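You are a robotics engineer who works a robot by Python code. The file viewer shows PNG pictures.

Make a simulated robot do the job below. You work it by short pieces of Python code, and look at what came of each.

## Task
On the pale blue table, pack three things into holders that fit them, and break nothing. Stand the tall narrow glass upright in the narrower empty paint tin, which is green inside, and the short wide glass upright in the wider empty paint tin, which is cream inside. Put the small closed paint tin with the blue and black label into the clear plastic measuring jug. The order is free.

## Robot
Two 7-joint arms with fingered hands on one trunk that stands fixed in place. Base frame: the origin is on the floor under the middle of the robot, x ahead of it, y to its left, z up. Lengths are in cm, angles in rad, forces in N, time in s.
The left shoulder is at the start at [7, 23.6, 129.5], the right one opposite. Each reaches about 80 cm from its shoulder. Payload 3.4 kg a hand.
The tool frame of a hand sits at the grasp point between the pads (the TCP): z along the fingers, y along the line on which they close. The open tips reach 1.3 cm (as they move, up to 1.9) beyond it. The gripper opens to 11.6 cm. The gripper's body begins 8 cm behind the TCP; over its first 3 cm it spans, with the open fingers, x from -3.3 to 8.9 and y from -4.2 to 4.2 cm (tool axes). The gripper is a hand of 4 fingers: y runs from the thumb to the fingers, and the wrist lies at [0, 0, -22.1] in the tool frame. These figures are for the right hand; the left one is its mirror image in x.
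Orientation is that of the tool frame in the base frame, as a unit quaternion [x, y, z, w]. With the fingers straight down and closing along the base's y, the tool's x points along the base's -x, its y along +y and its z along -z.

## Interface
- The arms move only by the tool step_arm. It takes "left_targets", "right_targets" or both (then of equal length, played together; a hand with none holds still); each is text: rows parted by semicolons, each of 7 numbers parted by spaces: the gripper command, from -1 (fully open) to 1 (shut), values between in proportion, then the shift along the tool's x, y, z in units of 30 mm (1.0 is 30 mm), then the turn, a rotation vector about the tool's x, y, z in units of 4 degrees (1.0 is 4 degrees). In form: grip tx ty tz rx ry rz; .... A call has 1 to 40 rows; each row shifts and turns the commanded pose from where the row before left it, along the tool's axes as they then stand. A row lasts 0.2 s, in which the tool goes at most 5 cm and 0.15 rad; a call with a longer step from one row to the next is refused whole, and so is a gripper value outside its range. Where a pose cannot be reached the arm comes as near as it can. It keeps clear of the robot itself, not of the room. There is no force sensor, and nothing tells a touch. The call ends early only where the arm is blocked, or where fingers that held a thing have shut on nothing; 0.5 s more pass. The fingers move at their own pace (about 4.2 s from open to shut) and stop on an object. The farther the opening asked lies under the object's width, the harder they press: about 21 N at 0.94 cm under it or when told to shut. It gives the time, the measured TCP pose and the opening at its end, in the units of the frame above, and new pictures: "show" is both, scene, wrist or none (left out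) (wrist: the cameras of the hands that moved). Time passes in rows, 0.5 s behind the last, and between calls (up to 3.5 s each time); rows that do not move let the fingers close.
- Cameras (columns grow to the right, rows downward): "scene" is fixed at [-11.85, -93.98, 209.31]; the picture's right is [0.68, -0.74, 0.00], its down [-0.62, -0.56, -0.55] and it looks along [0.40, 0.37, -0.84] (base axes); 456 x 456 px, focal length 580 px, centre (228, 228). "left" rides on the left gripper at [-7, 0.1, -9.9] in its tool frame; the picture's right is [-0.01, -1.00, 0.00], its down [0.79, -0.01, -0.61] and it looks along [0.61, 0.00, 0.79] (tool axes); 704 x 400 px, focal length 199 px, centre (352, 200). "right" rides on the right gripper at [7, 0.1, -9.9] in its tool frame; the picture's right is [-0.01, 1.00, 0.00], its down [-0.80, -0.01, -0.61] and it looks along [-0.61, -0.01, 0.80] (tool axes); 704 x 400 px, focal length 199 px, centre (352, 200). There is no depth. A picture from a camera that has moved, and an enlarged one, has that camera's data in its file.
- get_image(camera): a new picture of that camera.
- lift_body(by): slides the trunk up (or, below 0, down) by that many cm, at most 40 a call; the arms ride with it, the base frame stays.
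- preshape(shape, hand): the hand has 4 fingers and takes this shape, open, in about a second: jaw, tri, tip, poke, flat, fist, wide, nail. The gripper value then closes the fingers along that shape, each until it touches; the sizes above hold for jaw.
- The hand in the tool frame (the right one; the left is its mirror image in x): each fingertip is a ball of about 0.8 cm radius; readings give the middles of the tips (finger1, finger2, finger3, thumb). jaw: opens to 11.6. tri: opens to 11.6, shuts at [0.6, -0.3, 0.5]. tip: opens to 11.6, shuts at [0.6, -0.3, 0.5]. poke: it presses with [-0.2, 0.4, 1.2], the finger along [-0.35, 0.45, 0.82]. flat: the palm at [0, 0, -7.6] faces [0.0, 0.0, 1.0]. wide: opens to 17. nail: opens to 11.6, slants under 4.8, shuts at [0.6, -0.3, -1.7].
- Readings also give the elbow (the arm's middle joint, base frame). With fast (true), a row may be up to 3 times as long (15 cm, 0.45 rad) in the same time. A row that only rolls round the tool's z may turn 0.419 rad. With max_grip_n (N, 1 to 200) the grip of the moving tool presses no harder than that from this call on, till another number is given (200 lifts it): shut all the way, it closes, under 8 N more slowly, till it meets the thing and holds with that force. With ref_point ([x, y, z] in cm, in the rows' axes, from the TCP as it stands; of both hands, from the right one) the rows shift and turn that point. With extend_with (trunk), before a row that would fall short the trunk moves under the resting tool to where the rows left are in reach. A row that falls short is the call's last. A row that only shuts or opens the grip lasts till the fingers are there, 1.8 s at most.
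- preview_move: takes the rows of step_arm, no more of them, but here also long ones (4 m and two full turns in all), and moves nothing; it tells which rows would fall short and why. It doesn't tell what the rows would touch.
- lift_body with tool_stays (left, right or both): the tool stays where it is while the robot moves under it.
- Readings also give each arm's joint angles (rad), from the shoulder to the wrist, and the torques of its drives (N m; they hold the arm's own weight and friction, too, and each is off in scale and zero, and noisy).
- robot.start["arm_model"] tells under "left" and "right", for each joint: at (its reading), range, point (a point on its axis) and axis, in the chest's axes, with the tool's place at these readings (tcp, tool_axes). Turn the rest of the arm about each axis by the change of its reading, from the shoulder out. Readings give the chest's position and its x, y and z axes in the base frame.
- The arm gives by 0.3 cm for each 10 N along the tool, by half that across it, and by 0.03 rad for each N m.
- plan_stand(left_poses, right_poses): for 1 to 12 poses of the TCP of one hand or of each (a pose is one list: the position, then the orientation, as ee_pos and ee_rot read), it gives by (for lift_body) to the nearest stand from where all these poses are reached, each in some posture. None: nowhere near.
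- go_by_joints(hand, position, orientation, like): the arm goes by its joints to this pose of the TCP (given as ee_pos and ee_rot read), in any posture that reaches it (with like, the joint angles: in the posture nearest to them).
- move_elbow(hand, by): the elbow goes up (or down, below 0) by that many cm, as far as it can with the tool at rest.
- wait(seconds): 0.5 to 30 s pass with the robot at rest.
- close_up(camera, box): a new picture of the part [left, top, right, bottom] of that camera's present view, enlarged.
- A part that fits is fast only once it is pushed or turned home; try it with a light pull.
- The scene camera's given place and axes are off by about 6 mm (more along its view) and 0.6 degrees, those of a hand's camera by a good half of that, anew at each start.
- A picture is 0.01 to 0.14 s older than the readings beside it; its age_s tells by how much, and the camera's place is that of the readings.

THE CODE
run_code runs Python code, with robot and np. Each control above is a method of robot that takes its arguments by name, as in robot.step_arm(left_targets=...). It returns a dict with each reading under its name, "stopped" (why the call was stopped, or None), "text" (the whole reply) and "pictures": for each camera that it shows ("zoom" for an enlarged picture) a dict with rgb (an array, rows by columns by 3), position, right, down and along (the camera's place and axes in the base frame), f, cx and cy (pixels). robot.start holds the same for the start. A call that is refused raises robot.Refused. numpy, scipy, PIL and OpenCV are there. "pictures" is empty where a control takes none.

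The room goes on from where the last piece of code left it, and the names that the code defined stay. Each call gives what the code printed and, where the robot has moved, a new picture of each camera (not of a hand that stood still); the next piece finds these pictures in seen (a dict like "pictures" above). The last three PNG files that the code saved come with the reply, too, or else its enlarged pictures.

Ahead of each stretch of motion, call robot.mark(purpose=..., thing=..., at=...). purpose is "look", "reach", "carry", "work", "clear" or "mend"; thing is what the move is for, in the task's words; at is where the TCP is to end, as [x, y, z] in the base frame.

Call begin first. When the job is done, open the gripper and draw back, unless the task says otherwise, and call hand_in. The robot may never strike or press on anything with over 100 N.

Request:
begin()

```text
The code runs in /workdir/runs/start0.
time_s: 0.0
left_ee_pos: [34.29, -6.54, 126.01]
left_ee_rot: [-0.001, 1.0, 0.0, 0.0]
left_width: 11.59
left_shape: jaw
left_fingertips: [[-1.96, 6.58, 0.48], [1.87, 6.68, 0.44], [1.85, -6.61, 0.5], [-1.9, -6.6, 0.55]]
left_joint angles: [2.227, 0.11, -1.62, 1.597, -0.918, 1.581, -0.094]
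left_joint torques: [9.45, 2.6, 4.24, -3.25, 0.05, -0.19, 0.08]
left_elbow: [28.95, 23.55, 146.14]
right_ee_pos: [32.34, -46.96, 115.23]
right_ee_rot: [0.0, 1.0, -0.001, 0.0]
right_width: 11.62
right_shape: jaw
right_fingertips: [[1.97, 6.57, 0.45], [-1.93, 6.57, 0.49], [-1.91, -6.56, 0.51], [1.89, -6.59, 0.51]]
right_joint angles: [0.463, 2.22, -0.585, 2.047, -1.061, 1.299, 1.642]
right_joint torques: [2.04, 8.34, 3.74, -2.95, -0.04, 0.16, -0.11]
right_elbow: [2.31, -46.34, 144.28]
trunk travel left (down, up): [-80.2, 13.8]
chest position: [0.22, -0.27, 129.58]
chest axes: [[1.0, 0.0002, -0.0018], [-0.0002, 1.0, 0.0018], [0.0018, -0.0018, 1.0]]
at 0 s; pictures: scene, right, left
```

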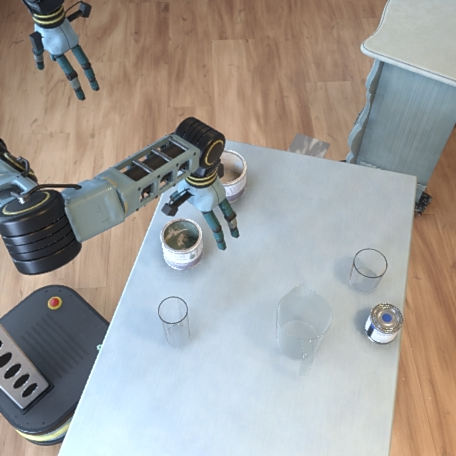

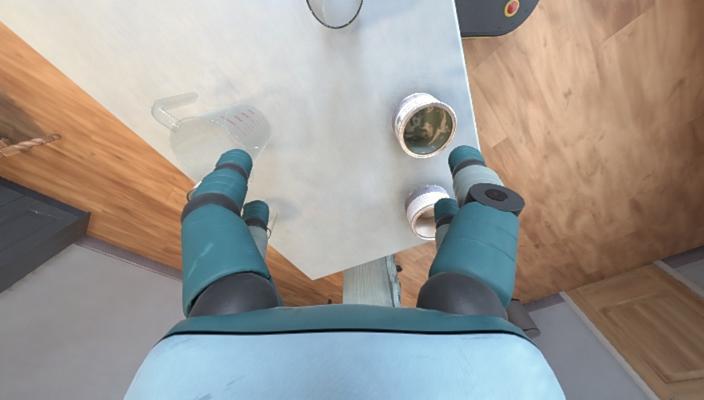

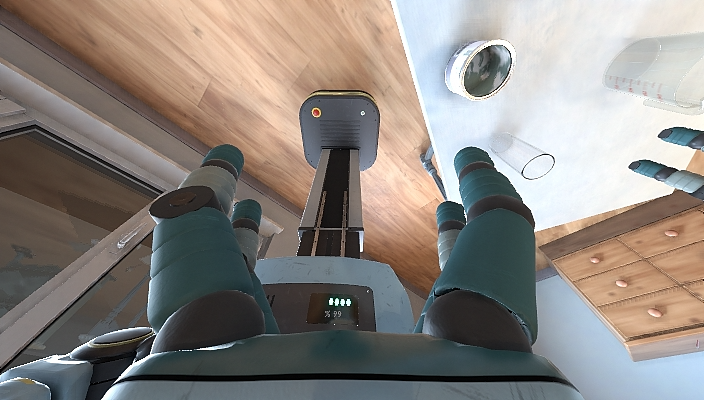

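```python
import numpy as np
from PIL import Image
print(robot.start.keys())
for k,p in robot.start['pictures'].items():
    print(k,{a:b for a,b in p.items() if a!='rgb'})
print(robot.start['arm_model'])
Z={}
def zoom(cam,box,name):
    r=robot.close_up(camera=cam,box=box)
    p=r['pictures']['zoom']; Z[name]=p
    Image.fromarray(p['rgb']).save(name+'.png')
    print(name,p['rgb'].shape,{a:b for a,b in p.items() if a!='rgb'})
    return p
zoom('scene',[130,200,230,360],'s1')
zoom('scene',[260,230,420,390],'s2')
zoom('scene',[170,130,280,240],'s3')
```

```text
dict_keys(['stopped', 'text', 'time_s', 'left_ee_pos', 'left_ee_rot', 'left_width', 'left_shape', 'left_fingertips', 'left_joint angles', 'left_joint torques', 'left_elbow', 'right_ee_pos', 'right_ee_rot', 'right_width', 'right_shape', 'right_fingertips', 'right_joint angles', 'right_joint torques', 'right_elbow', 'trunk travel left (down, up)', 'chest position', 'chest axes', 'pictures', 'arm_model'])
scene {'position': array([-11.85, -93.98, 209.31]), 'right': array([ 0.6754, -0.7374,  0.    ]), 'down': array([-0.6163, -0.5645, -0.5491]), 'along': array([ 0.4049,  0.3708, -0.8358]), 'f': 580.4, 'cx': 228.0, 'cy': 228.0, 'age_s': 0.046}
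right {'position': array([ 25.27, -46.91, 125.15]), 'right': array([6.9e-03, 1.0e+00, 3.0e-04]), 'down': array([ 0.7948, -0.0058,  0.6068]), 'along': array([ 0.6067, -0.0039, -0.7949]), 'f': 199.1, 'cx': 352.0, 'cy': 200.0, 'age_s': 0.032}
left {'position': array([ 41.35,  -6.49, 136.01]), 'right': array([ 1.190e-02, -9.999e-01,  4.000e-04]), 'down': array([-0.7942, -0.0093,  0.6075]), 'along': array([-0.6075, -0.0075, -0.7943]), 'f': 199.1, 'cx': 352.0, 'cy': 200.0, 'age_s': 0.033}
{'left': {'at': [2.22739, 0.11013, -1.61967, 1.5975, -0.91892, 1.58127, -0.09512], 'range': [[-1.15192, 2.96706], [-0.40143, 2.56563], [-2.56563, 2.56563], [0.03491, 2.51327], [-2.86234, 2.86234], [-2.00713, 2.00713], [-3.00197, 3.00197]], 'point': [[6.77, 17.15, -0.01], [6.77, 23.84, -0.02], [13.22, 24.75, 4.97], [28.61, 24.03, 16.69], [31.8, 14.6, 18.57], [33.78, -5.94, 18.86], [33.79, -5.96, 13.36]], 'axis': [[0.0, -1.0, 0.0018], [-0.6118, 0.0014, 0.791], [-0.7862, -0.111, -0.6079], [0.6068, 0.0472, -0.7934], [-0.0958, 0.9953, -0.014], [0.9954, 0.0958, 0.0024], [-0.0027, 0.0032, 1.0]], 'slides': [False, False, False, False, False, False, False], 'tcp': [33.84, -6.01, -3.28], 'tool_axes': [[-1.0, -0.0009, -0.0027], [-0.0009, 1.0, -0.0032], [0.0027, -0.0032, -1.0]]}, 'right': {'at': [0.46216, 2.22023, -0.58434, 2.04762, -1.06116, 1.29922, 1.64218], 'range': [[-1.15192, 2.96706], [-0.40143, 2.56563], [-2.56563, 2.56563], [0.03491, 2.51327], [-2.86234, 2.86234], [-2.00713, 2.00713], [-3.00197, 3.00197]], 'point': [[6.77, -16.69, 0.05], [6.77, -23.38, 0.06], [4.55, -29.91, 4.51], [2.07, -46.09, 14.84], [11.96, -47.89, 13.61], [31.81, -46.48, 8.13], [31.82, -46.49, 2.63]], 'axis': [[0.0, -1.0, 0.0018], [-0.8943, -0.0008, -0.4475], [-0.2706, -0.7954, 0.5422], [0.196, 0.5059, 0.84], [0.9616, 0.0686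, -0.2657], [-0.072, 0.9974, -0.0032], [0.0029, -0.003, -1.0]], 'slides': [False, False, False, False, False, False, False], 'tcp': [31.87, -46.54, -14.01], 'tool_axes': [[-1.0, -0.0007, -0.0029], [-0.0007, 1.0, -0.003], [0.0029, -0.003, -1.0]]}}
s1 (456, 456, 3) {'position': array([-11.85, -93.98, 209.31]), 'right': array([ 0.6754, -0.7374,  0.    ]), 'down': array([-0.6163, -0.5645, -0.5491]), 'along': array([ 0.4049,  0.3708, -0.8358]), 'f': 1654.0, 'cx': 364.8, 'cy': 79.8, 'age_s': 0.046}
s2 (456, 456, 3) {'position': array([-11.85, -93.98, 209.31]), 'right': array([ 0.6754, -0.7374,  0.    ]), 'down': array([-0.6163, -0.5645, -0.5491]), 'along': array([ 0.4049,  0.3708, -0.8358]), 'f': 1654.0, 'cx': -91.2, 'cy': -5.7, 'age_s': 0.046}
s3 (456, 456, 3) {'position': array([-11.85, -93.98, 209.31]), 'right': array([ 0.6754, -0.7374,  0.    ]), 'down': array([-0.6163, -0.5645, -0.5491]), 'along': array([ 0.4049,  0.3708, -0.8358]), 'f': 2405.9, 'cx': 240.4, 'cy': 406.3, 'age_s': 0.046}
at 0 s; pictures: s1.png, s2.png, s3.png
```

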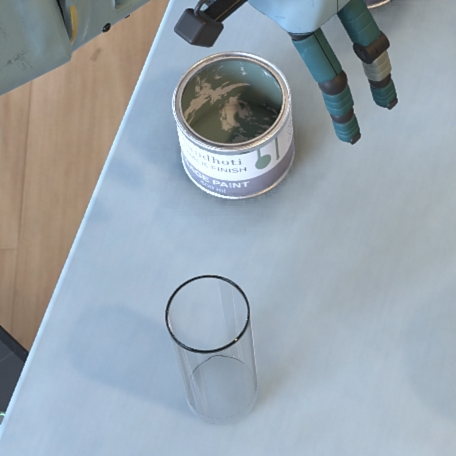

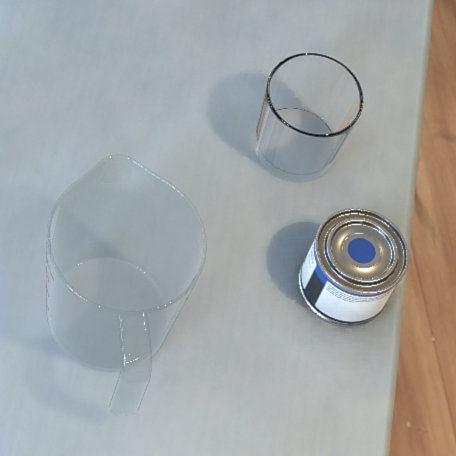

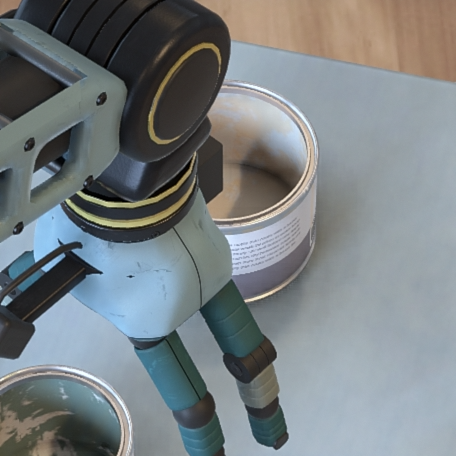

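```python
zoom('right',[370,75,490,175],'r1')
zoom('left',[425,20,545,120],'l1')
zoom('left',[470,110,580,200],'l2')
```

```text
r1 (400, 704, 3) {'position': array([ 25.27, -46.91, 125.15]), 'right': array([6.9e-03, 1.0e+00, 3.0e-04]), 'down': array([ 0.7948, -0.0058,  0.6068]), 'along': array([ 0.6067, -0.0039, -0.7949]), 'f': 796.5, 'cx': 40.0, 'cy': 500.0, 'age_s': 0.032}
l1 (400, 704, 3) {'position': array([ 41.35,  -6.49, 136.01]), 'right': array([ 1.190e-02, -9.999e-01,  4.000e-04]), 'down': array([-0.7942, -0.0093,  0.6075]), 'along': array([-0.6075, -0.0075, -0.7943]), 'f': 796.5, 'cx': -180.0, 'cy': 720.0, 'age_s': 0.033}
l2 (400, 704, 3) {'position': array([ 41.35,  -6.49, 136.01]), 'right': array([ 1.190e-02, -9.999e-01,  4.000e-04]), 'down': array([-0.7942, -0.0093,  0.6075]), 'along': array([-0.6075, -0.0075, -0.7943]), 'f': 885.0, 'cx': -416.9, 'cy': 400.0, 'age_s': 0.033}
at 0 s; pictures: r1.png, l1.png, l2.png
```

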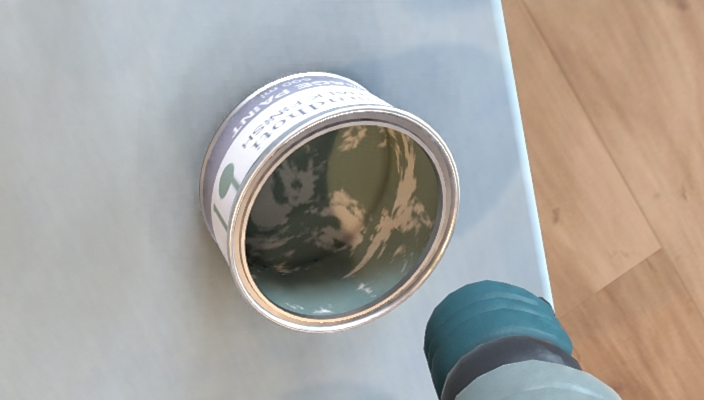

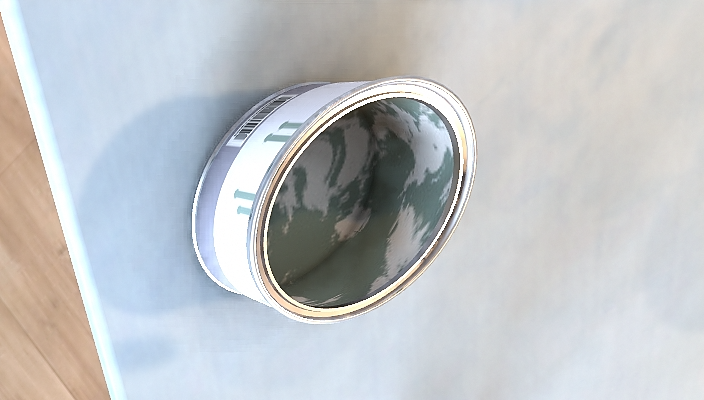

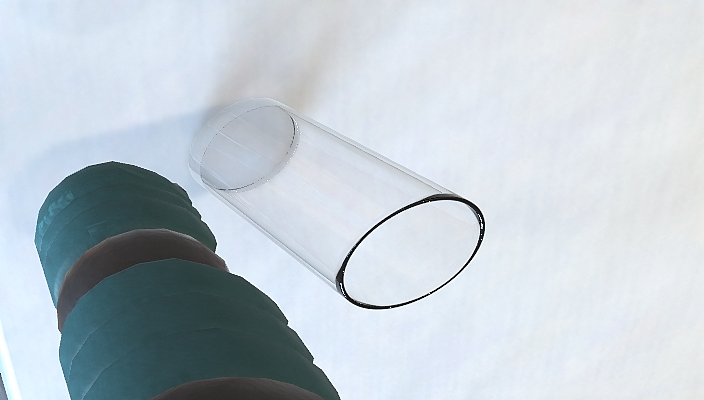

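```python
zoom('right',[135,70,305,210],'r2')
zoom('right',[280,0,390,60],'r3')
zoom('right',[380,170,480,260],'r4')
```

```text
r2 (400, 704, 3) {'position': array([ 25.27, -46.91, 125.15]), 'right': array([6.9e-03, 1.0e+00, 3.0e-04]), 'down': array([ 0.7948, -0.0058,  0.6068]), 'along': array([ 0.6067, -0.0039, -0.7949]), 'f': 568.9, 'cx': 729.1, 'cy': 371.4, 'age_s': 0.032}
r3 (400, 704, 3) {'position': array([ 25.27, -46.91, 125.15]), 'right': array([6.9e-03, 1.0e+00, 3.0e-04]), 'down': array([ 0.7948, -0.0058,  0.6068]), 'along': array([ 0.6067, -0.0039, -0.7949]), 'f': 1274.4, 'cx': 460.8, 'cy': 1280.0, 'age_s': 0.032}
r4 (400, 704, 3) {'position': array([ 25.27, -46.91, 125.15]), 'right': array([6.9e-03, 1.0e+00, 3.0e-04]), 'down': array([ 0.7948, -0.0058,  0.6068]), 'along': array([ 0.6067, -0.0039, -0.7949]), 'f': 885.0, 'cx': 5.3, 'cy': 133.3, 'age_s': 0.032}
at 0 s; pictures: r2.png, r3.png, r4.png
```

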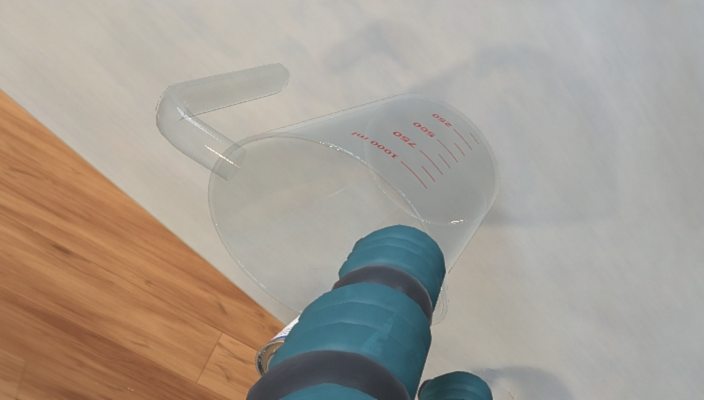

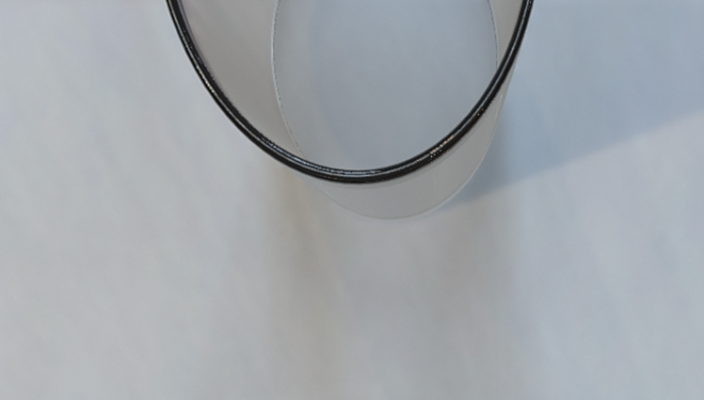

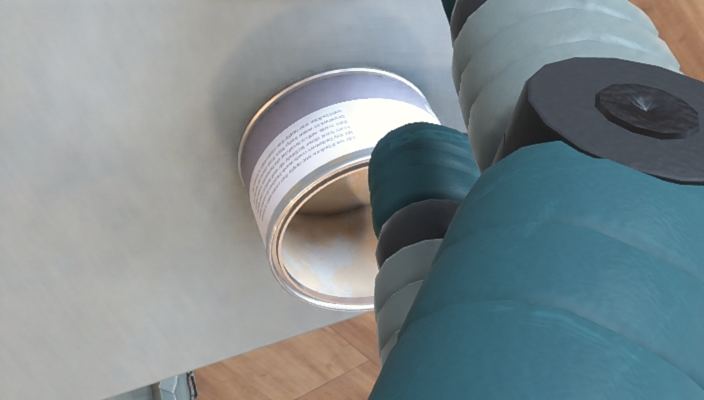

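```python
from scipy.optimize import least_squares
from scipy.spatial.transform import Rotation as Rot
import cv2
def ray(p,u,v):
    d=np.array(p['along'])+np.array(p['right'])*(u-p['cx'])/p['f']+np.array(p['down'])*(v-p['cy'])/p['f']
    return np.array(p['position'],float),d
def onz(p,u,v,z):
    o,d=ray(p,u,v); return o+d*(z-o[2])/d[2]
def proj(p,X):
    X=np.atleast_2d(X)-np.array(p['position'])
    a=X@np.array(p['along'])
    return np.stack([p['cx']+p['f']*(X@np.array(p['right']))/a,p['cy']+p['f']*(X@np.array(p['down']))/a],1)
def fitc(obs,x0,fixz=None):
    def res(x):
        r=[]
        z=x[2] if fixz is None else fixz
        for n,pts in obs:
            p=Z[n]
            for u,v in pts:
                P=onz(p,u,v,z); r.append(np.hypot(P[0]-x[0],P[1]-x[1])-x[3])
        return np.array(r)
    s=least_squares(res,x0)
    if fixz is not None: s.x[2]=fixz
    return s.x.round(2),np.abs(s.fun).max().round(2)
g_s=[('s1',[(232,52),(173,100),(291,100),(235,153),(190,68),(275,68),(190,137),(276,135)])]
g_r=[('r1',[(365,106),(460,190),(229,250),(322,333),(275,141),(420,283),(424,122),(255,308)])]
g_l=[('l1',[(410,77),(477,150),(248,240),(315,323),(310,125),(420,272)])]
print('green all',fitc(g_s+g_r+g_l,[30,-35,90,5]))
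print('green rl',fitc(g_r+g_l,[30,-35,90,5]))
print('green sr',fitc(g_r+g_s,[30,-35,90,5]))
t_s=[('s1',[(208,275),(165,314),(250,314),(207,353),(178,286),(238,286),(178,343),(238,341)])]
t_l=[('l2',[(445,194),(486,225),(336,282),(375,309),(380,223),(440,290)])]
t_r=[('r3',[(166,0),(534,0),(350,184),(230,122),(470,131)])]
print('tall all',fitc(t_s+t_l+t_r,[20,-50,90,3]))
print('tall lr',fitc(t_l+t_r,[20,-50,90,3]))
print('tall sl',fitc(t_l+t_s,[20,-50,90,3]))
```

```text
green all (array([ 37.46, -33.44,  88.71,   5.15]), np.float64(0.42))
green rl (array([ 37.58, -33.37,  88.97,   5.13]), np.float64(0.28))
green sr (array([ 37.89, -32.76,  87.28,   5.25]), np.float64(0.32))
tall all (array([ 20.  , -48.96,  95.51,   3.3 ]), np.float64(0.38))
tall lr (array([ 20.37, -48.69,  95.96,   3.22]), np.float64(0.17))
tall sl (array([ 19.94, -49.06,  95.49,   3.26]), np.float64(0.35))
at 0 s; pictures: none, as the robot has not moved
```

```python
gb=[('r1',[(318,71),(200,190),(240,105),(370,89)]),('l1',[(192,230),(230,129),(310,82),(220,286)])]
gbs=[('s1',[(230,199),(182,163),(295,160),(270,189),(200,187)])]
print(fitc(gb,[37,-33,80,5]),fitc(gb+gbs,[37,-33,80,5]))
zoom('scene',[330,230,410,310],'s4')
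zoom('scene',[345,285,425,365],'s5')
zoom('scene',[255,275,360,380],'s6')
```

```text
(array([ 37.67, -33.32,  81.4 ,   5.23]), np.float64(0.15)) (array([ 37.54, -33.4 ,  80.46,   5.16]), np.float64(0.32))
s4 (456, 456, 3) {'position': array([-11.85, -93.98, 209.31]), 'right': array([ 0.6754, -0.7374,  0.    ]), 'down': array([-0.6163, -0.5645, -0.5491]), 'along': array([ 0.4049,  0.3708, -0.8358]), 'f': 3308.1, 'cx': -581.4, 'cy': -11.4, 'age_s': 0.046}
s5 (456, 456, 3) {'position': array([-11.85, -93.98, 209.31]), 'right': array([ 0.6754, -0.7374,  0.    ]), 'down': array([-0.6163, -0.5645, -0.5491]), 'along': array([ 0.4049,  0.3708, -0.8358]), 'f': 3308.1, 'cx': -666.9, 'cy': -324.9, 'age_s': 0.046}
s6 (456, 456, 3) {'position': array([-11.85, -93.98, 209.31]), 'right': array([ 0.6754, -0.7374,  0.    ]), 'down': array([-0.6163, -0.5645, -0.5491]), 'along': array([ 0.4049,  0.3708, -0.8358]), 'f': 2520.4, 'cx': -117.3, 'cy': -204.1, 'age_s': 0.046}
at 0 s; pictures: s4.png, s5.png, s6.png
```

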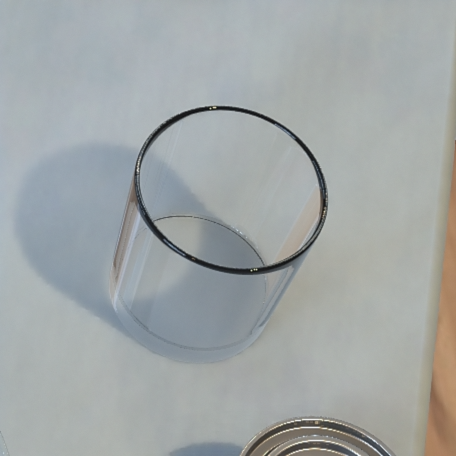

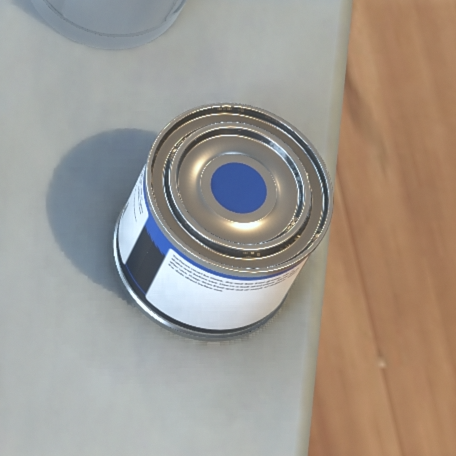

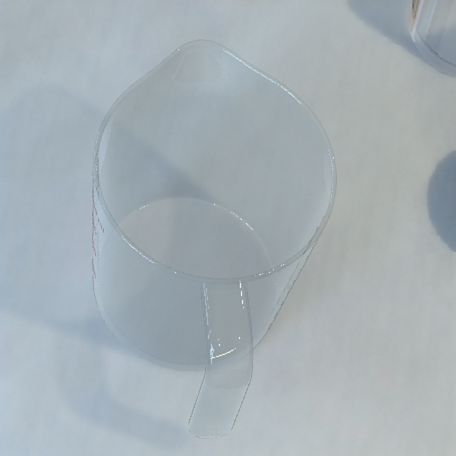

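```python
zoom('left',[590,15,704,130],'l3')
zoom('scene',[190,195,260,265],'s7')
zoom('scene',[20,25,110,115],'s8')
S=robot.start
for h,n in (('right','s7'),('left','s8')):
    R=Rot.from_quat(S[h+'_ee_rot']); T=np.array(S[h+'_ee_pos'])+R.apply(S[h+'_fingertips'])
    print(h,T.round(1),proj(Z[n],T).round(0))
```

```text
l3 (400, 704, 3) {'position': array([ 41.35,  -6.49, 136.01]), 'right': array([ 1.190e-02, -9.999e-01,  4.000e-04]), 'down': array([-0.7942, -0.0093,  0.6075]), 'along': array([-0.6075, -0.0075, -0.7943]), 'f': 692.6, 'cx': -520.3, 'cy': 643.5, 'age_s': 0.033}
s7 (456, 456, 3) {'position': array([-11.85, -93.98, 209.31]), 'right': array([ 0.6754, -0.7374,  0.    ]), 'down': array([-0.6163, -0.5645, -0.5491]), 'along': array([ 0.4049,  0.3708, -0.8358]), 'f': 3780.7, 'cx': 247.5, 'cy': 215.0, 'age_s': 0.046}
s8 (456, 456, 3) {'position': array([-11.85, -93.98, 209.31]), 'right': array([ 0.6754, -0.7374,  0.    ]), 'down': array([-0.6163, -0.5645, -0.5491]), 'along': array([ 0.4049,  0.3708, -0.8358]), 'f': 2940.5, 'cx': 1053.9, 'cy': 1028.5, 'age_s': 0.046}
right [[ 30.4 -40.4 114.8]
 [ 34.3 -40.4 114.7]
 [ 34.2 -53.5 114.7]
 [ 30.4 -53.6 114.7]] [[-111.   73.]
 [ -21.   -2.]
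 [ 291.  238.]
 [ 205.  318.]]
left [[ 3.620e+01  0.000e+00  1.255e+02]
 [ 3.240e+01  1.000e-01  1.256e+02]
 [ 3.250e+01 -1.320e+01  1.255e+02]
 [ 3.620e+01 -1.310e+01  1.255e+02]] [[182. 161.]
 [108. 204.]
 [314. 357.]
 [386. 310.]]
at 0 s; pictures: l3.png, s7.png, s8.png
```

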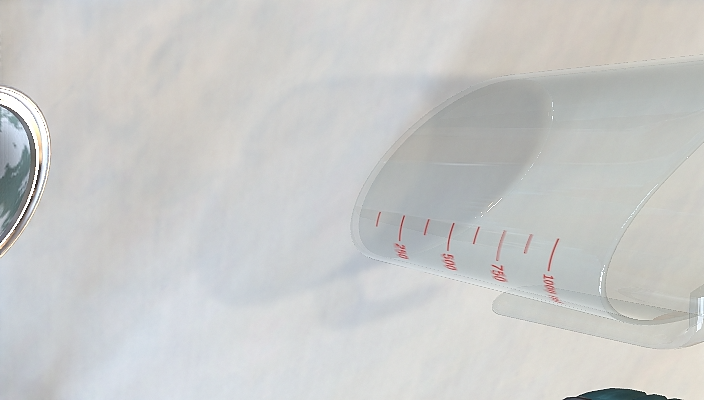

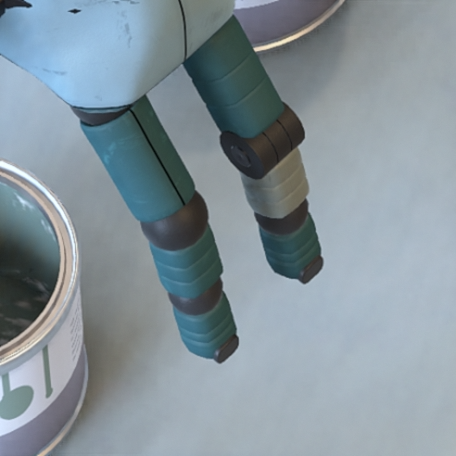

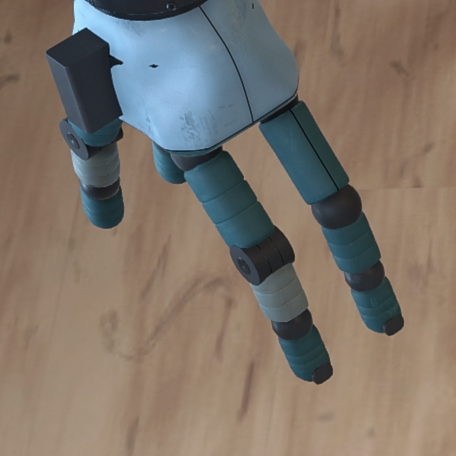

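```python
camof=lambda n:{'s':'scene','r':'right','l':'left'}[n[0]]
def corr(p,c):
    # c: 6 numbers in camera frame (dpos, drot)
    M=np.stack([p['right'],p['down'],p['along']],1)
    M2=M@Rot.from_rotvec(c[3:]).as_matrix()
    q=dict(p); q['position']=np.array(p['position'])+M@c[:3]; q['right'],q['down'],q['along']=M2.T
    return q
OBS={
 'green':{'top':g_s+g_r+g_l,'bot':gb+gbs},
 'tall':{'top':t_s+t_l+t_r,'bot':[('l2',[(189,160),(215,115),(255,98)]),('r3',[(390,219),(340,205),(450,200)]),('s1',[(222,424),(195,414),(250,410)])]},
 'cream':{'top':[('s3',[(228,82),(290,104),(319,160),(290,207),(225,226)]),('r4',[(267,250),(300,183),(365,156),(290,294),(340,310)])],
          'bot':[('s3',[(250,303),(290,282),(310,250)]),('r4',[(360,67),(290,83),(238,160),(410,82),(252,118)])]},
 'wide':{'top':[('s4',[(215,105),(134,180),(328,200),(250,274),(160,127),(297,137),(165,244),(305,251)])],'bot':[('s4',[(195,363),(140,347),(113,305),(245,350)])]},
 'small':{'top':[('s5',[(228,103),(145,180),(335,200),(250,277),(170,124),(305,135),(175,246),(310,255)])],'bot':[('s5',[(210,341),(150,319),(113,255),(260,328)])]},
 'jug':{'top':[('s6',[(94,175),(337,180),(220,283),(120,235),(305,250),(160,267),(320,122)]),('r2',[(208,190),(240,143),(290,135),(340,149),(225,245),(270,297)]),('l3',[(601,285),(612,245),(640,205),(680,160)])],
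        'bot':[('s6',[(95,295),(125,345),(190,371)]),('r2',[(420,94),(470,118),(498,170)]),('l3',[(351,225),(375,165),(425,113),(490,80)])]},
}
X0={'green':[37.5,-33.4,88.8,5.15,5.15],'tall':[20.3,-48.7,95.8,3.25,3.1],'cream':[55,-30,89,5.7,5.7],'wide':[58,-75,90,4.1,4],'small':[50,-85,88,3.8,3.8],'jug':[35,-70,96,5.8,5]}
tips=[('s7','right',3,(205,338)),('s7','right',2,(293,258)),('s8','left',2,(306,364)),('s8','left',3,(380,316)),('s8','left',1,(103,211))]
names=list(X0)
def bundle():
    def res(x):
        C={'scene':x[0:6],'right':x[6:12],'left':x[12:18]}; tz=x[18]
        r=list(x[0:3]/0.7)+list(x[3:6]/0.01)+list(x[6:9]/0.3)+list(x[9:12]/0.006)+list(x[12:15]/0.3)+list(x[15:18]/0.006)
        P={n:corr(Z[n],C[camof(n)]) for n in Z}
        for i,k in enumerate(names):
            o=x[19+5*i:24+5*i]
            for part,z,rad in (('top',o[2],o[3]),('bot',tz,o[4])):
                for n,pts in OBS[k][part]:
                    for u,v in pts:
                        Q=onz(P[n],u,v,z); r.append((np.hypot(Q[0]-o[0],Q[1]-o[1])-rad)/0.08)
            if k in('green','cream','small'): r.append((o[3]-o[4])/0.05)
        for n,h,j,uv in tips:
            T=np.array(S[h+'_ee_pos'])+Rot.from_quat(S[h+'_ee_rot']).apply(S[h+'_fingertips'][j])
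            r+=list((proj(P[n],T)[0]-uv)/6)
        return np.array(r)
    x0=np.concatenate([np.zeros(18),[81]]+[X0[k] for k in names])
    s=least_squares(res,x0,loss='soft_l1')
    x=s.x; sd=np.sqrt(np.diag(np.linalg.inv(s.jac.T@s.jac)))
    print('cams',x[:18].reshape(3,6).round(3),'table',x[18].round(2),sd[18].round(2),'rms',np.sqrt((s.fun**2).mean()).round(2),np.abs(s.fun).max().round(1))
    O={}
    for i,k in enumerate(names):
        O[k]=x[19+5*i:24+5*i]; print(k,O[k].round(2),sd[19+5*i:24+5*i].round(2))
    return {'scene':x[0:6],'right':x[6:12],'left':x[12:18]},x[18],O
C,TZ,O=bundle()
# inner opening of the tins
for n,pts,k in (('r1',[(365,124),(441,195),(245,245),(322,315)],'green'),('l1',[(400,97),(460,155),(267,245),(320,307)],'green'),('r4',[(282,250),(310,192),(365,168),(340,298)],'cream'),('s3',[(225,93),(306,160),(225,218),(280,200)],'cream')):
    p=corr(Z[n],C[camof(n)])
    print(k,[np.hypot(*(onz(p,u,v,O[k][2]-0.2)[:2]-O[k][:2])).round(2) for u,v in pts])
```

```text
cams [[ 1.050e-01 -1.002e+00  6.420e-01 -4.000e-03 -1.000e-03 -1.000e-03]
 [ 9.000e-02  1.400e-01 -1.450e-01  5.000e-03 -5.000e-03  2.000e-03]
 [ 2.100e-02 -1.900e-02  3.570e-01 -1.000e-03 -1.000e-03 -0.000e+00]] table 80.86 0.38 rms 0.8 4.3
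green [ 37.49 -33.3   88.84   5.12   5.15] [0.17 0.17 0.33 0.03 0.04]
tall [ 20.2  -48.67  95.69   3.21   2.99] [0.15 0.16 0.3  0.03 0.04]
cream [ 60.15 -26.48  89.13   6.07   6.02] [0.27 0.22 0.36 0.05 0.07]
wide [ 61.71 -72.22  90.12   3.98   3.43] [0.4  0.24 0.55 0.04 0.2 ]
small [ 53.91 -82.82  87.61   3.75   3.73] [0.31 0.26 0.4  0.04 0.06]
jug [ 38.74 -69.9   95.23   5.96   5.01] [0.2  0.2  0.31 0.05 0.07]
green [np.float64(4.36), np.float64(4.42), np.float64(4.31), np.float64(4.31)]
green [np.float64(4.43), np.float64(4.65), np.float64(4.23), np.float64(4.39)]
cream [np.float64(5.17), np.float64(5.33), np.float64(5.11), np.float64(5.32)]
cream [np.float64(5.27), np.float64(5.35), np.float64(4.99), np.float64(5.09)]
at 0 s; pictures: none, as the robot has not moved
```

```python
ps=corr(S['pictures']['scene'],C['scene'])
print('table edge',[onz(ps,u,v,TZ)[:2].round(1) for u,v in [(58,456),(110,323),(160,200),(228,141),(416,176),(402,320),(389,456)]])
AM=S['arm_model']['right']
AX=np.array(AM['axis']);AX/=np.linalg.norm(AX,axis=1)[:,None];PT=np.array(AM['point']);Q0=np.array(AM['at']);RNG=np.array(AM['range'])
CH_AX=np.array(S['chest axes']).T
def fk(q,chest):
    R=np.eye(3);t=np.zeros(3);pts=[];axs=[]
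    for i in range(7):
        pts.append(R@PT[i]+t);axs.append(R@AX[i])
        Ri=Rot.from_rotvec(AX[i]*(q[i]-Q0[i])).as_matrix()
        t=R@(PT[i]-Ri@PT[i])+t;R=R@Ri
    tcp=R@np.array(AM['tcp'])+t;Rt=R@np.array(AM['tool_axes']).T
    c=np.array(chest)
    return CH_AX@tcp+c,CH_AX@Rt,np.array(pts)@CH_AX.T+c,np.array(axs)@CH_AX.T
p,R,pts,axs=fk(S['right_joint angles'],S['chest position']);print(p.round(2),pts.round(1))
for j4 in (0.035,0.1,0.2,0.3,0.4,0.5,0.6,2.5):
    q=Q0.copy();q[3]=j4;_,_,pts,_=fk(q,S['chest position']);print(j4,np.linalg.norm(pts[5]-pts[1]).round(2))
def down(yaw):  # fingers down, tool x pointing to the base heading yaw (deg)
    a=np.radians(yaw);x=np.array([np.cos(a),np.sin(a),0]);z=np.array([0,0,-1.]);return Rot.from_matrix(np.stack([x,np.cross(z,x),z],1))
def tilted(yaw,tilt): # fingers lean out towards heading yaw, camera on top
    return down(yaw)*Rot.from_rotvec([0,np.radians(tilt),0])
print(down(180).as_quat(),tilted(0,90).as_matrix().round(2))
gv=lambda w:float(np.clip(1-2*w/11.6,-1,1))
ST={'p':np.array(S['right_ee_pos']),'R':Rot.from_quat(S['right_ee_rot']),'g':-1.0,'last':S}
def path(wps,v=3.5,w=0.12,blend=3.0,acc=3,start=None):
    # wps: list of (pos,Rot,grip); returns smooth list of poses, one per row
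    P=[start or (ST['p'],ST['R'],ST['g'])]+[(np.array(a,float),b,c) for a,b,c in wps]
    dp=[];dq=[];dg=[];K=20
    for (p0,r0,g0),(p1,r1,g1) in zip(P[:-1],P[1:]):
        rv=(r0.inv()*r1).as_rotvec()
        n=max(2,int(K*max(np.linalg.norm(p1-p0)/v,np.linalg.norm(rv)/w,abs(g1-g0)/0.1)))
        for s in np.arange(n)/n:
            dp.append(p0+(p1-p0)*s);q=(r0*Rot.from_rotvec(rv*s)).as_quat()
            if dq and q@dq[-1]<0:q=-q
            dq.append(q);dg.append(g0+(g1-g0)*s)
    q=P[-1][1].as_quat();dp.append(P[-1][0]);dq.append(q if q@dq[-1]>0 else -q);dg.append(P[-1][2])
    A=np.concatenate([np.array(dp),np.array(dq),np.array(dg)[:,None]],1)
    m=min(int(K*blend/v),len(A)-1)
    if m>0 and len(wps)>1:
        B=np.concatenate([2*A[0]-A[m:0:-1],A,2*A[-1]-A[-2:-m-2:-1]])
        A=np.stack([np.convolve(B[:,i],np.ones(2*m+1)/(2*m+1),'valid') for i in range(8)],1)
    L=(len(A)-1)/K;n=int(np.ceil(L+acc))
    sp=np.minimum(1,np.minimum(np.arange(n)+1,n-np.arange(n))/(acc+1));s=np.cumsum(sp)/sp.sum()*(len(A)-1)
    out=[]
    for si in s:
        a=np.array([np.interp(si,np.arange(len(A)),A[:,i]) for i in range(8)])
        out.append((a[:3],Rot.from_quat(a[3:7]),float(np.clip(a[7],-1,1))))
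    return out
def rows(poses):
    p,R=ST['p'],ST['R'];o=[]
    for p1,R1,g in poses:
        t=R.inv().apply(p1-p)/3;r=np.degrees((R.inv()*R1).as_rotvec())/4
        o.append(' '.join('%.4f'%x for x in [g,*t,*r]));p,R=p1,R1
    return '; '.join(o)
def rep(r):
    ST['last']=r
    e=np.array(r['right_ee_pos'])-ST['p'];er=(Rot.from_quat(r['right_ee_rot'])*ST['R'].inv()).as_rotvec()
    print('t',r['time_s'],'stopped',r['stopped'],'pos',r['right_ee_pos'],'err',e.round(2),er.round(3),'w',r['right_width'],'\n q',r['right_joint angles'],'tau',r['right_joint torques'],'\n elbow',r['right_elbow'],'chest',r['chest position'],'\n tips',r['right_fingertips'])
def go(poses,**kw):
    r=robot.step_arm(right_targets=rows(poses),**kw)
    ST['p'],ST['R'],ST['g']=poses[-1];rep(r)
    if r['stopped']: print(r['text'])
    return r
def prev(poses):
    r=robot.preview_move(right_targets=rows(poses));print(len(poses),r['text']);return r
pp=path([([20.2,-48.7,101],down(180),gv(9))]);r=prev(pp);print(r.keys())
```

```text
table edge [array([-15.6, -49.1]), array([ 11.7, -34.3]), array([ 44.9, -16.9]), array([ 73.1, -16.2]), array([ 99.2, -63.8]), array([ 59.5, -85.2]), array([  31.5, -100.3])]
[ 32.09 -46.79 115.44] [[  7.  -17.  129.6]
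 [  7.  -23.6 129.6]
 [  4.8 -30.2 134. ]
 [  2.3 -46.4 144.3]
 [ 12.2 -48.2 143.1]
 [ 32.  -46.8 137.6]
 [ 32.1 -46.8 132.1]]
0.035 57.8
0.1 57.92
0.2 57.99
0.3 57.92
0.4 57.7
0.5 57.34
0.6 56.83
2.5 23.81
[6.123234e-17 1.000000e+00 0.000000e+00 0.000000e+00] [[ 0.  0.  1.]
 [ 0. -1.  0.]
 [ 1.  0. -0.]]
9 every row is in reach
right fingertips at the last pose, as now bent (base frame): [[18.1, -42.0, 100.6], [21.9, -42.0, 100.6], [21.9, -55.2, 100.6], [18.1, -55.2, 100.6]]
dict_keys(['stopped', 'text', 'every row is in reach', 'right fingertips at the last pose, as now bent (base frame)', 'pictures'])
at 0 s; pictures: scene
```

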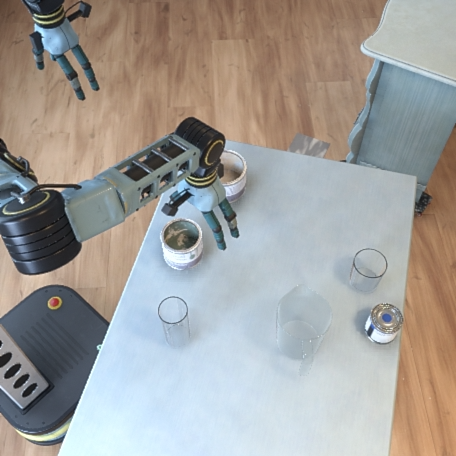

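```python
robot.mark(purpose='reach',thing='tall narrow glass',at=[20.2,-48.7,94.7])
pp=path([([20.3,-48.72,104],down(198),gv(9.3)),([20.3,-48.72,99.5],down(200),gv(9))],blend=3)
prev(pp)
r=go(pp,max_grip_n=10)
```

```text
9 every row is in reach
right fingertips at the last pose, as now bent (base frame): [[16.1, -43.0, 99.1], [19.6, -41.7, 99.1], [24.2, -54.1, 99.1], [20.6, -55.4, 99.1]]
t 3.2 stopped None pos [20.14, -48.6, 99.67] err [-0.16  0.12  0.17] [ 0.002 -0.002  0.007] w 9.01 
 q [0.578, 2.311, -1.33, 2.299, -1.412, 0.754, 1.22] tau [-1.17, 8.22, 1.94, -1.42, -0.14, 0.08, -0.06] 
 elbow [-1.43, -45.55, 143.42] chest [0.17, -0.26, 129.58] 
 tips [[1.98, 5.27, 0.43], [-1.85, 5.28, 0.52], [-1.88, -5.3, 0.53], [1.93, -5.31, 0.57]]
at 3 s; pictures: scene, right
```

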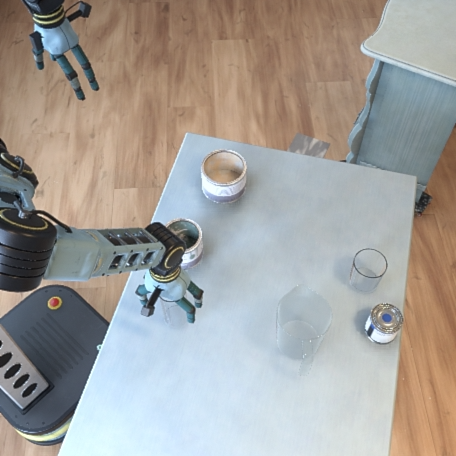

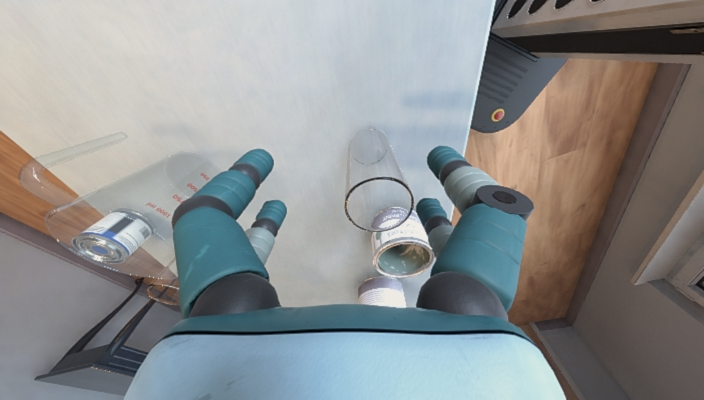

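```python
def overlay(p,cam,name,objs=None,sc=2,extra=None):
    pc=corr(p,C[cam]);im=cv2.resize(np.ascontiguousarray(p['rgb']),None,fx=sc,fy=sc,interpolation=cv2.INTER_CUBIC)
    a=np.linspace(0,2*np.pi,40)
    for k,o in (objs or O).items():
        for z,rad in ((o[2],o[3]),(TZ if len(o)<6 else o[5],o[4])):
            X=np.stack([o[0]+rad*np.cos(a),o[1]+rad*np.sin(a),z+0*a],1)
            if ((X-pc['position'])@pc['along']).min()<1: continue
            for u,v in proj(pc,X): cv2.circle(im,(int(u*sc),int(v*sc)),1,(255,0,0),-1)
    r=ST['last'];T=np.array(r['right_ee_pos'])+Rot.from_quat(r['right_ee_rot']).apply(r['right_fingertips'])
    for u,v in proj(pc,T): cv2.circle(im,(int(u*sc),int(v*sc)),3,(255,255,0),-1)
    if extra is not None:
        for u,v in proj(pc,extra): cv2.circle(im,(int(u*sc),int(v*sc)),3,(0,255,0),-1)
    Image.fromarray(im).save(name+'.png')
for k,p in seen.items(): print(k,{a:b for a,b in p.items() if a!='rgb'})
print(r['text'])
p_,R_,pts,axs=fk(r['right_joint angles'],r['chest position']);print(p_,R_.round(3),pts.round(1))
overlay(seen['right'],'right','o1');overlay(seen['scene'],'scene','o2',extra=pts)
```

```text
scene {'position': array([-11.85, -93.98, 209.31]), 'right': array([ 0.6754, -0.7374,  0.    ]), 'down': array([-0.6163, -0.5645, -0.5491]), 'along': array([ 0.4049,  0.3708, -0.8358]), 'f': 580.4, 'cx': 228.0, 'cy': 228.0, 'age_s': 0.05}
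right {'position': array([ 13.48, -50.95, 109.47]), 'right': array([-3.369e-01,  9.416e-01,  7.000e-04]), 'down': array([0.7481, 0.2672, 0.6075]), 'along': array([ 0.5718,  0.2052, -0.7944]), 'f': 199.1, 'cx': 352.0, 'cy': 200.0, 'age_s': 0.037}
left {'position': array([ 41.34,  -6.48, 136.01]), 'right': array([ 1.180e-02, -9.999e-01, -7.000e-04]), 'down': array([-0.7936, -0.0099,  0.6083]), 'along': array([-0.6083, -0.0067, -0.7937]), 'f': 199.1, 'cx': 352.0, 'cy': 200.0, 'age_s': 0.037}
time_s: 3.2
left_ee_pos: [34.27, -6.52, 126.01]
left_ee_rot: [-0.001, 1.0, 0.001, -0.001]
left_width: 11.59
left_shape: jaw
left_fingertips: [[-1.96, 6.58, 0.48], [1.87, 6.68, 0.44], [1.85, -6.61, 0.5], [-1.9, -6.6, 0.55]]
left_joint angles: [2.227, 0.11, -1.62, 1.595, -0.918, 1.583, -0.096]
left_joint torques: [9.36, 2.21, 4.22, -3.5, 0.1, -0.18, 0.07]
left_elbow: [28.95, 23.55, 146.14]
right_ee_pos: [20.14, -48.6, 99.67]
right_ee_rot: [-0.177, 0.984, 0.001, 0.001]
right_width: 9.01
right_shape: jaw
right_fingertips: [[1.98, 5.27, 0.43], [-1.85, 5.28, 0.52], [-1.88, -5.3, 0.53], [1.93, -5.31, 0.57]]
right_joint angles: [0.578, 2.311, -1.33, 2.299, -1.412, 0.754, 1.22]
right_joint torques: [-1.17, 8.22, 1.94, -1.42, -0.14, 0.08, -0.06]
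right_elbow: [-1.43, -45.55, 143.42]
right joints allow a turn about the tool's z of: [2.443, -4.189]
trunk travel left (down, up): [-80.2, 13.8]
chest position: [0.17, -0.26, 129.58]
chest axes: [[1.0, 0.0, -0.0014], [0.0, 1.0, 0.0017], [0.0014, -0.0017, 1.0]]
[ 19.81995265 -48.46407547  99.79863546] [[-0.938 -0.347  0.003]
 [-0.347  0.938 -0.   ]
 [-0.003 -0.001 -1.   ]] [[  6.9 -16.9 129.6]
 [  6.9 -23.6 129.6]
 [  3.9 -29.7 134.2]
 [ -1.4 -45.7 143.7]
 [  5.6 -48.5 136.9]
 [ 19.8 -48.5 121.9]
 [ 19.8 -48.5 116.4]]
at 3 s; pictures: o1.png, o2.png
```

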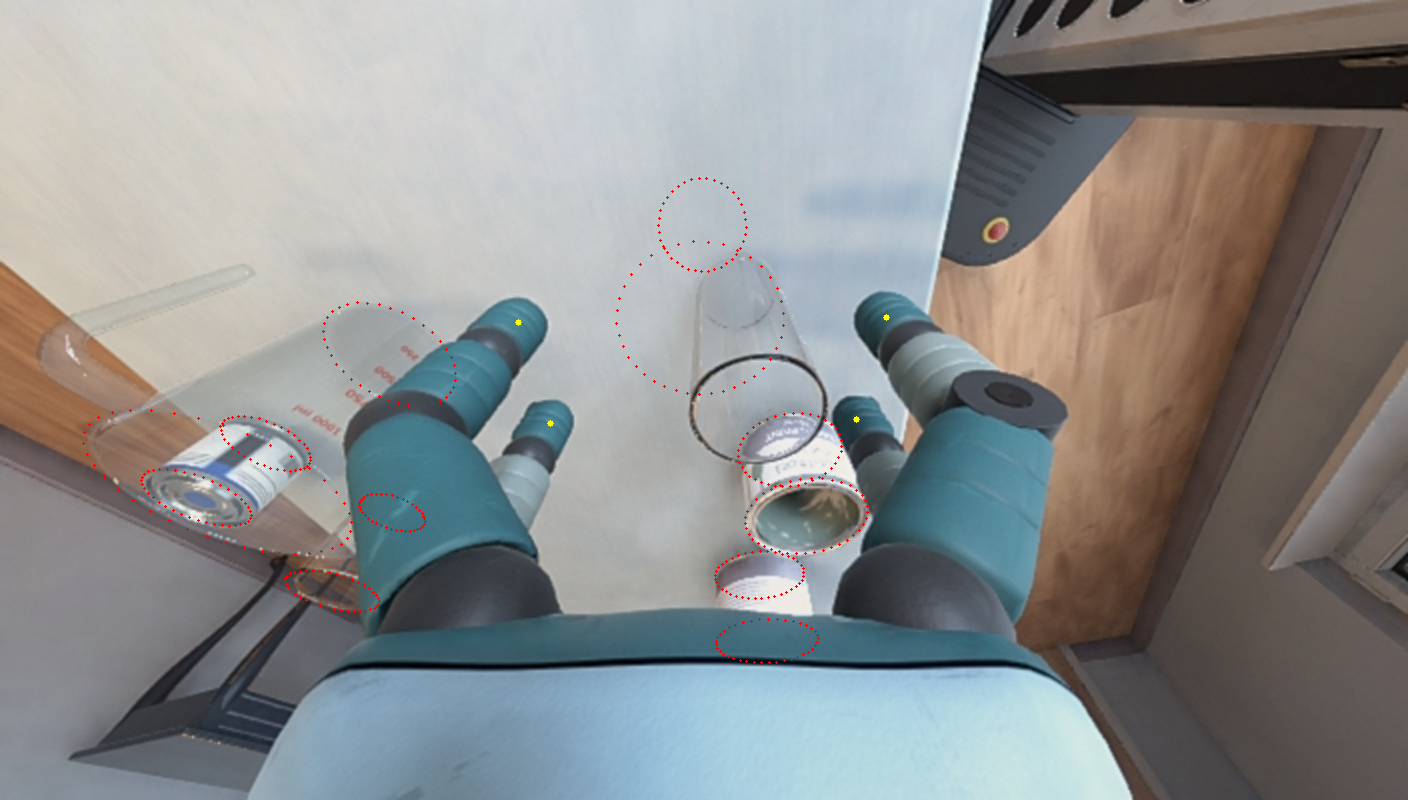

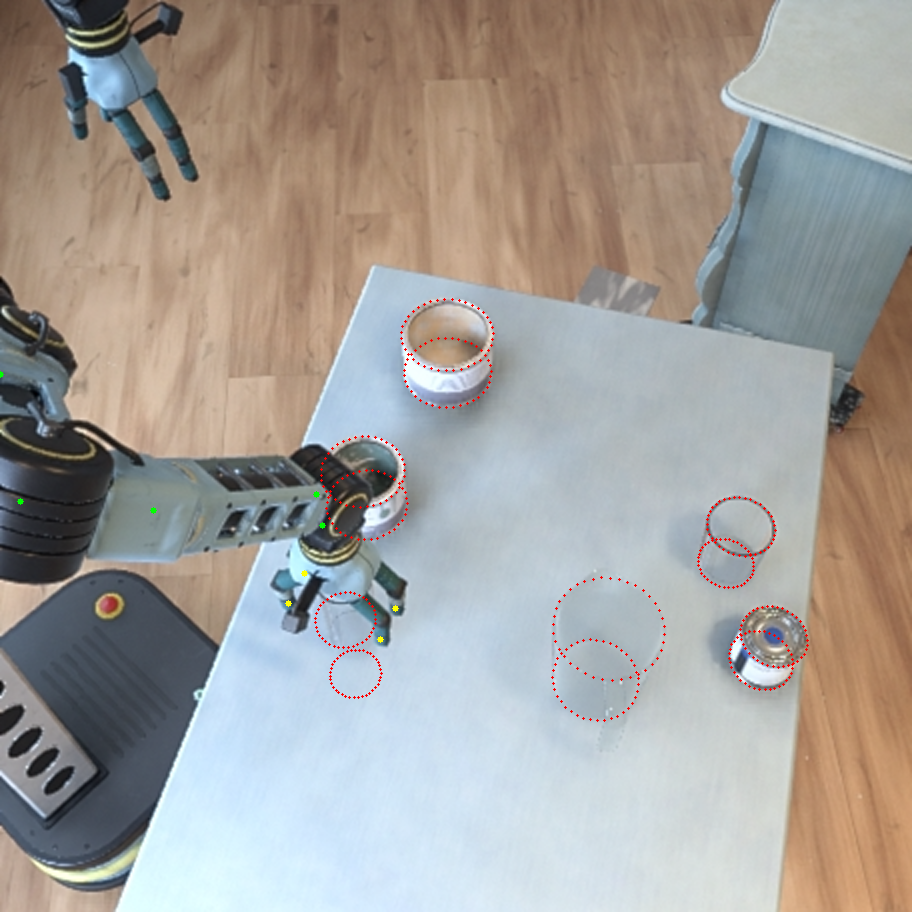

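```python
zoom('right',[320,115,450,290],'r5')
zoom('left',[440,80,580,200],'l4')
zoom('scene',[185,138,265,218],'s9')
```

```text
r5 (400, 704, 3) {'position': array([ 13.48, -50.95, 109.47]), 'right': array([-3.369e-01,  9.416e-01,  7.000e-04]), 'down': array([0.7481, 0.2672, 0.6075]), 'along': array([ 0.5718,  0.2052, -0.7944]), 'f': 455.1, 'cx': 276.6, 'cy': 194.3, 'age_s': 0.037}
l4 (400, 704, 3) {'position': array([ 41.34,  -6.48, 136.01]), 'right': array([ 1.180e-02, -9.999e-01, -7.000e-04]), 'down': array([-0.7936, -0.0099,  0.6083]), 'along': array([-0.6083, -0.0067, -0.7937]), 'f': 663.8, 'cx': -174.7, 'cy': 400.0, 'age_s': 0.037}
s9 (456, 456, 3) {'position': array([-11.85, -93.98, 209.31]), 'right': array([ 0.6754, -0.7374,  0.    ]), 'down': array([-0.6163, -0.5645, -0.5491]), 'along': array([ 0.4049,  0.3708, -0.8358]), 'f': 3308.1, 'cx': 245.1, 'cy': 513.0, 'age_s': 0.05}
at 3 s; pictures: r5.png, l4.png, s9.png
```

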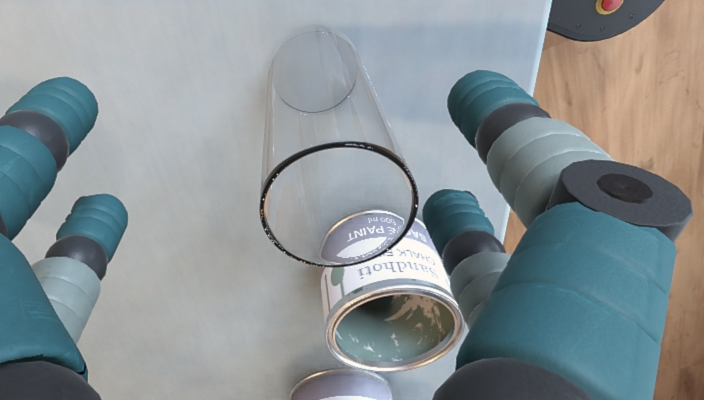

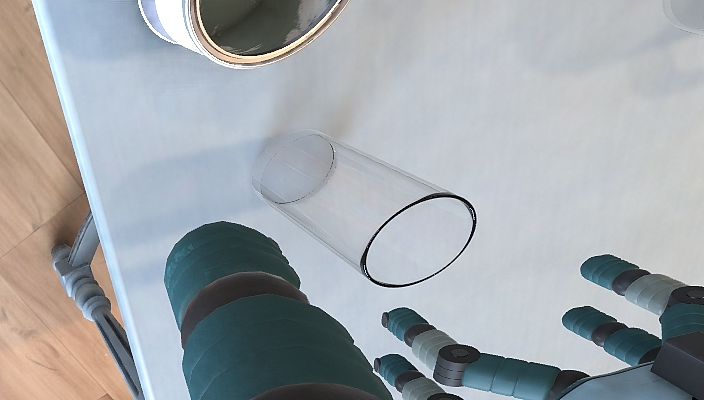

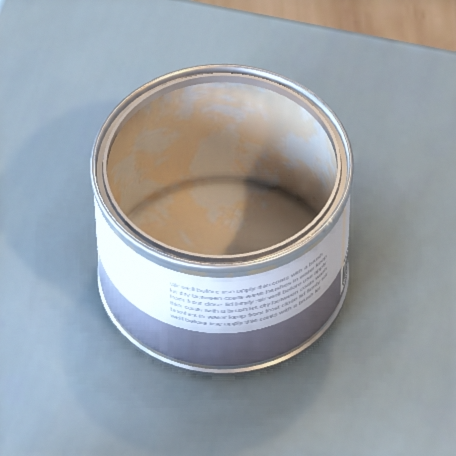

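```python
OBS['tall2']={'top':[('r5',[(345,141),(260,205),(419,195),(330,267),(290,157),(398,158),(280,250),(392,249)]),('l4',[(443,192),(477,217),(360,262),(392,288),(392,214),(448,267)])],
 'bot':[('r5',[(318,25),(285,38),(350,38)]),('l4',[(252,178),(268,143),(305,129)])]}
X0['tall2']=[24,-45,95.7,3.2,3.0];names=list(X0)
OBS['green']['top'].append(('r5',[(398,278),(325,335),(463,318),(390,371)]))
OBS['green']['bot'].append(('r5',[(375,209),(335,224)]))
OBS['cream']['top'].append(('s9',[(222,64),(90,165),(354,162),(220,271),(128,94),(315,93),(130,242),(315,240)]))
OBS['cream']['bot'].append(('s9',[(220,374),(130,340),(315,340),(98,280),(349,280)]))
OBS['cream']['bot'].append(('r5',[(342,369),(300,383),(385,384)]))
C,TZ,O=bundle()
p=corr(Z['s9'],C['scene']);k='cream'
print([np.hypot(*(onz(p,u,v,O[k][2]-0.2)[:2]-O[k][:2])).round(2) for u,v in [(222,76),(106,166),(338,165),(222,257)]])
zoom('right',[15,125,215,320],'r6')
```

```text
cams [[ 2.850e-01 -1.042e+00  8.570e-01 -4.000e-03 -2.000e-03 -1.000e-03]
 [ 9.200e-02  3.300e-01 -9.700e-02  1.000e-02 -4.000e-03  4.000e-03]
 [ 2.000e-03 -3.400e-02  4.850e-01 -1.000e-03 -0.000e+00 -1.000e-03]] table 80.86 0.28 rms 1.05 7.6
green [ 37.46 -33.24  88.88   5.12   5.14] [0.13 0.16 0.26 0.03 0.04]
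tall [ 20.21 -48.6   95.66   3.21   2.97] [0.12 0.14 0.25 0.03 0.04]
cream [ 60.2  -26.36  89.03   6.12   6.06] [0.19 0.19 0.29 0.03 0.06]
wide [ 61.63 -72.1   90.13   3.97   3.42] [0.32 0.18 0.5  0.04 0.19]
small [ 53.86 -82.68  87.61   3.74   3.72] [0.21 0.16 0.33 0.04 0.06]
jug [ 38.73 -69.81  95.2    5.95   5.02] [0.14 0.13 0.27 0.04 0.07]
tall2 [ 23.61 -44.65  95.6    3.23   2.95] [0.12 0.15 0.24 0.03 0.05]
[np.float64(5.59), np.float64(5.38), np.float64(5.43), np.float64(5.21)]
r6 (400, 704, 3) {'position': array([ 13.48, -50.95, 109.47]), 'right': array([-3.369e-01,  9.416e-01,  7.000e-04]), 'down': array([0.7481, 0.2672, 0.6075]), 'along': array([ 0.5718,  0.2052, -0.7944]), 'f': 408.5, 'cx': 722.1, 'cy': 153.8, 'age_s': 0.037}
at 3 s; pictures: r6.png
```

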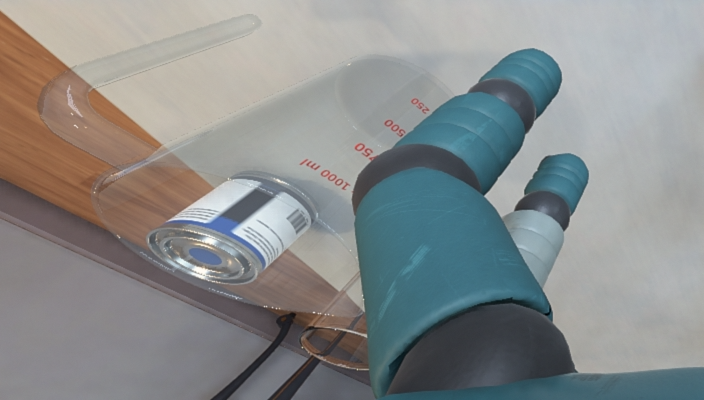

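```python
ST['p']=ST['p']+np.array([-0.18,0.11,0.13])
O['tall']=O.pop('tall2')
robot.mark(purpose='reach',thing='tall narrow glass',at=[23.6,-44.65,94.6])
pp=path([([23.6,-44.65,98.6],down(207),gv(8.6))])
r=go(pp)
overlay(robot.get_image(camera='right')['pictures']['right'],'right','o1')
```

```text
t 4.7 stopped None pos [23.49, -44.62, 98.62] err [-0.11  0.03  0.02] [0.005 0.003 0.001] w 8.56 
 q [0.543, 2.169, -1.203, 2.337, -1.543, 0.827, 1.363] tau [0.2, 7.43, 2.28, -1.01, -0.05, 0.1, -0.07] 
 elbow [0.98, -47.67, 141.21] chest [0.2, -0.26, 129.59] 
 tips [[1.9, 5.02, 0.44], [-1.85, 5.07, 0.38], [-1.79, -5.07, 0.39], [1.92, -5.23, 0.5]]
at 5 s; pictures: scene, right, o1.png
```

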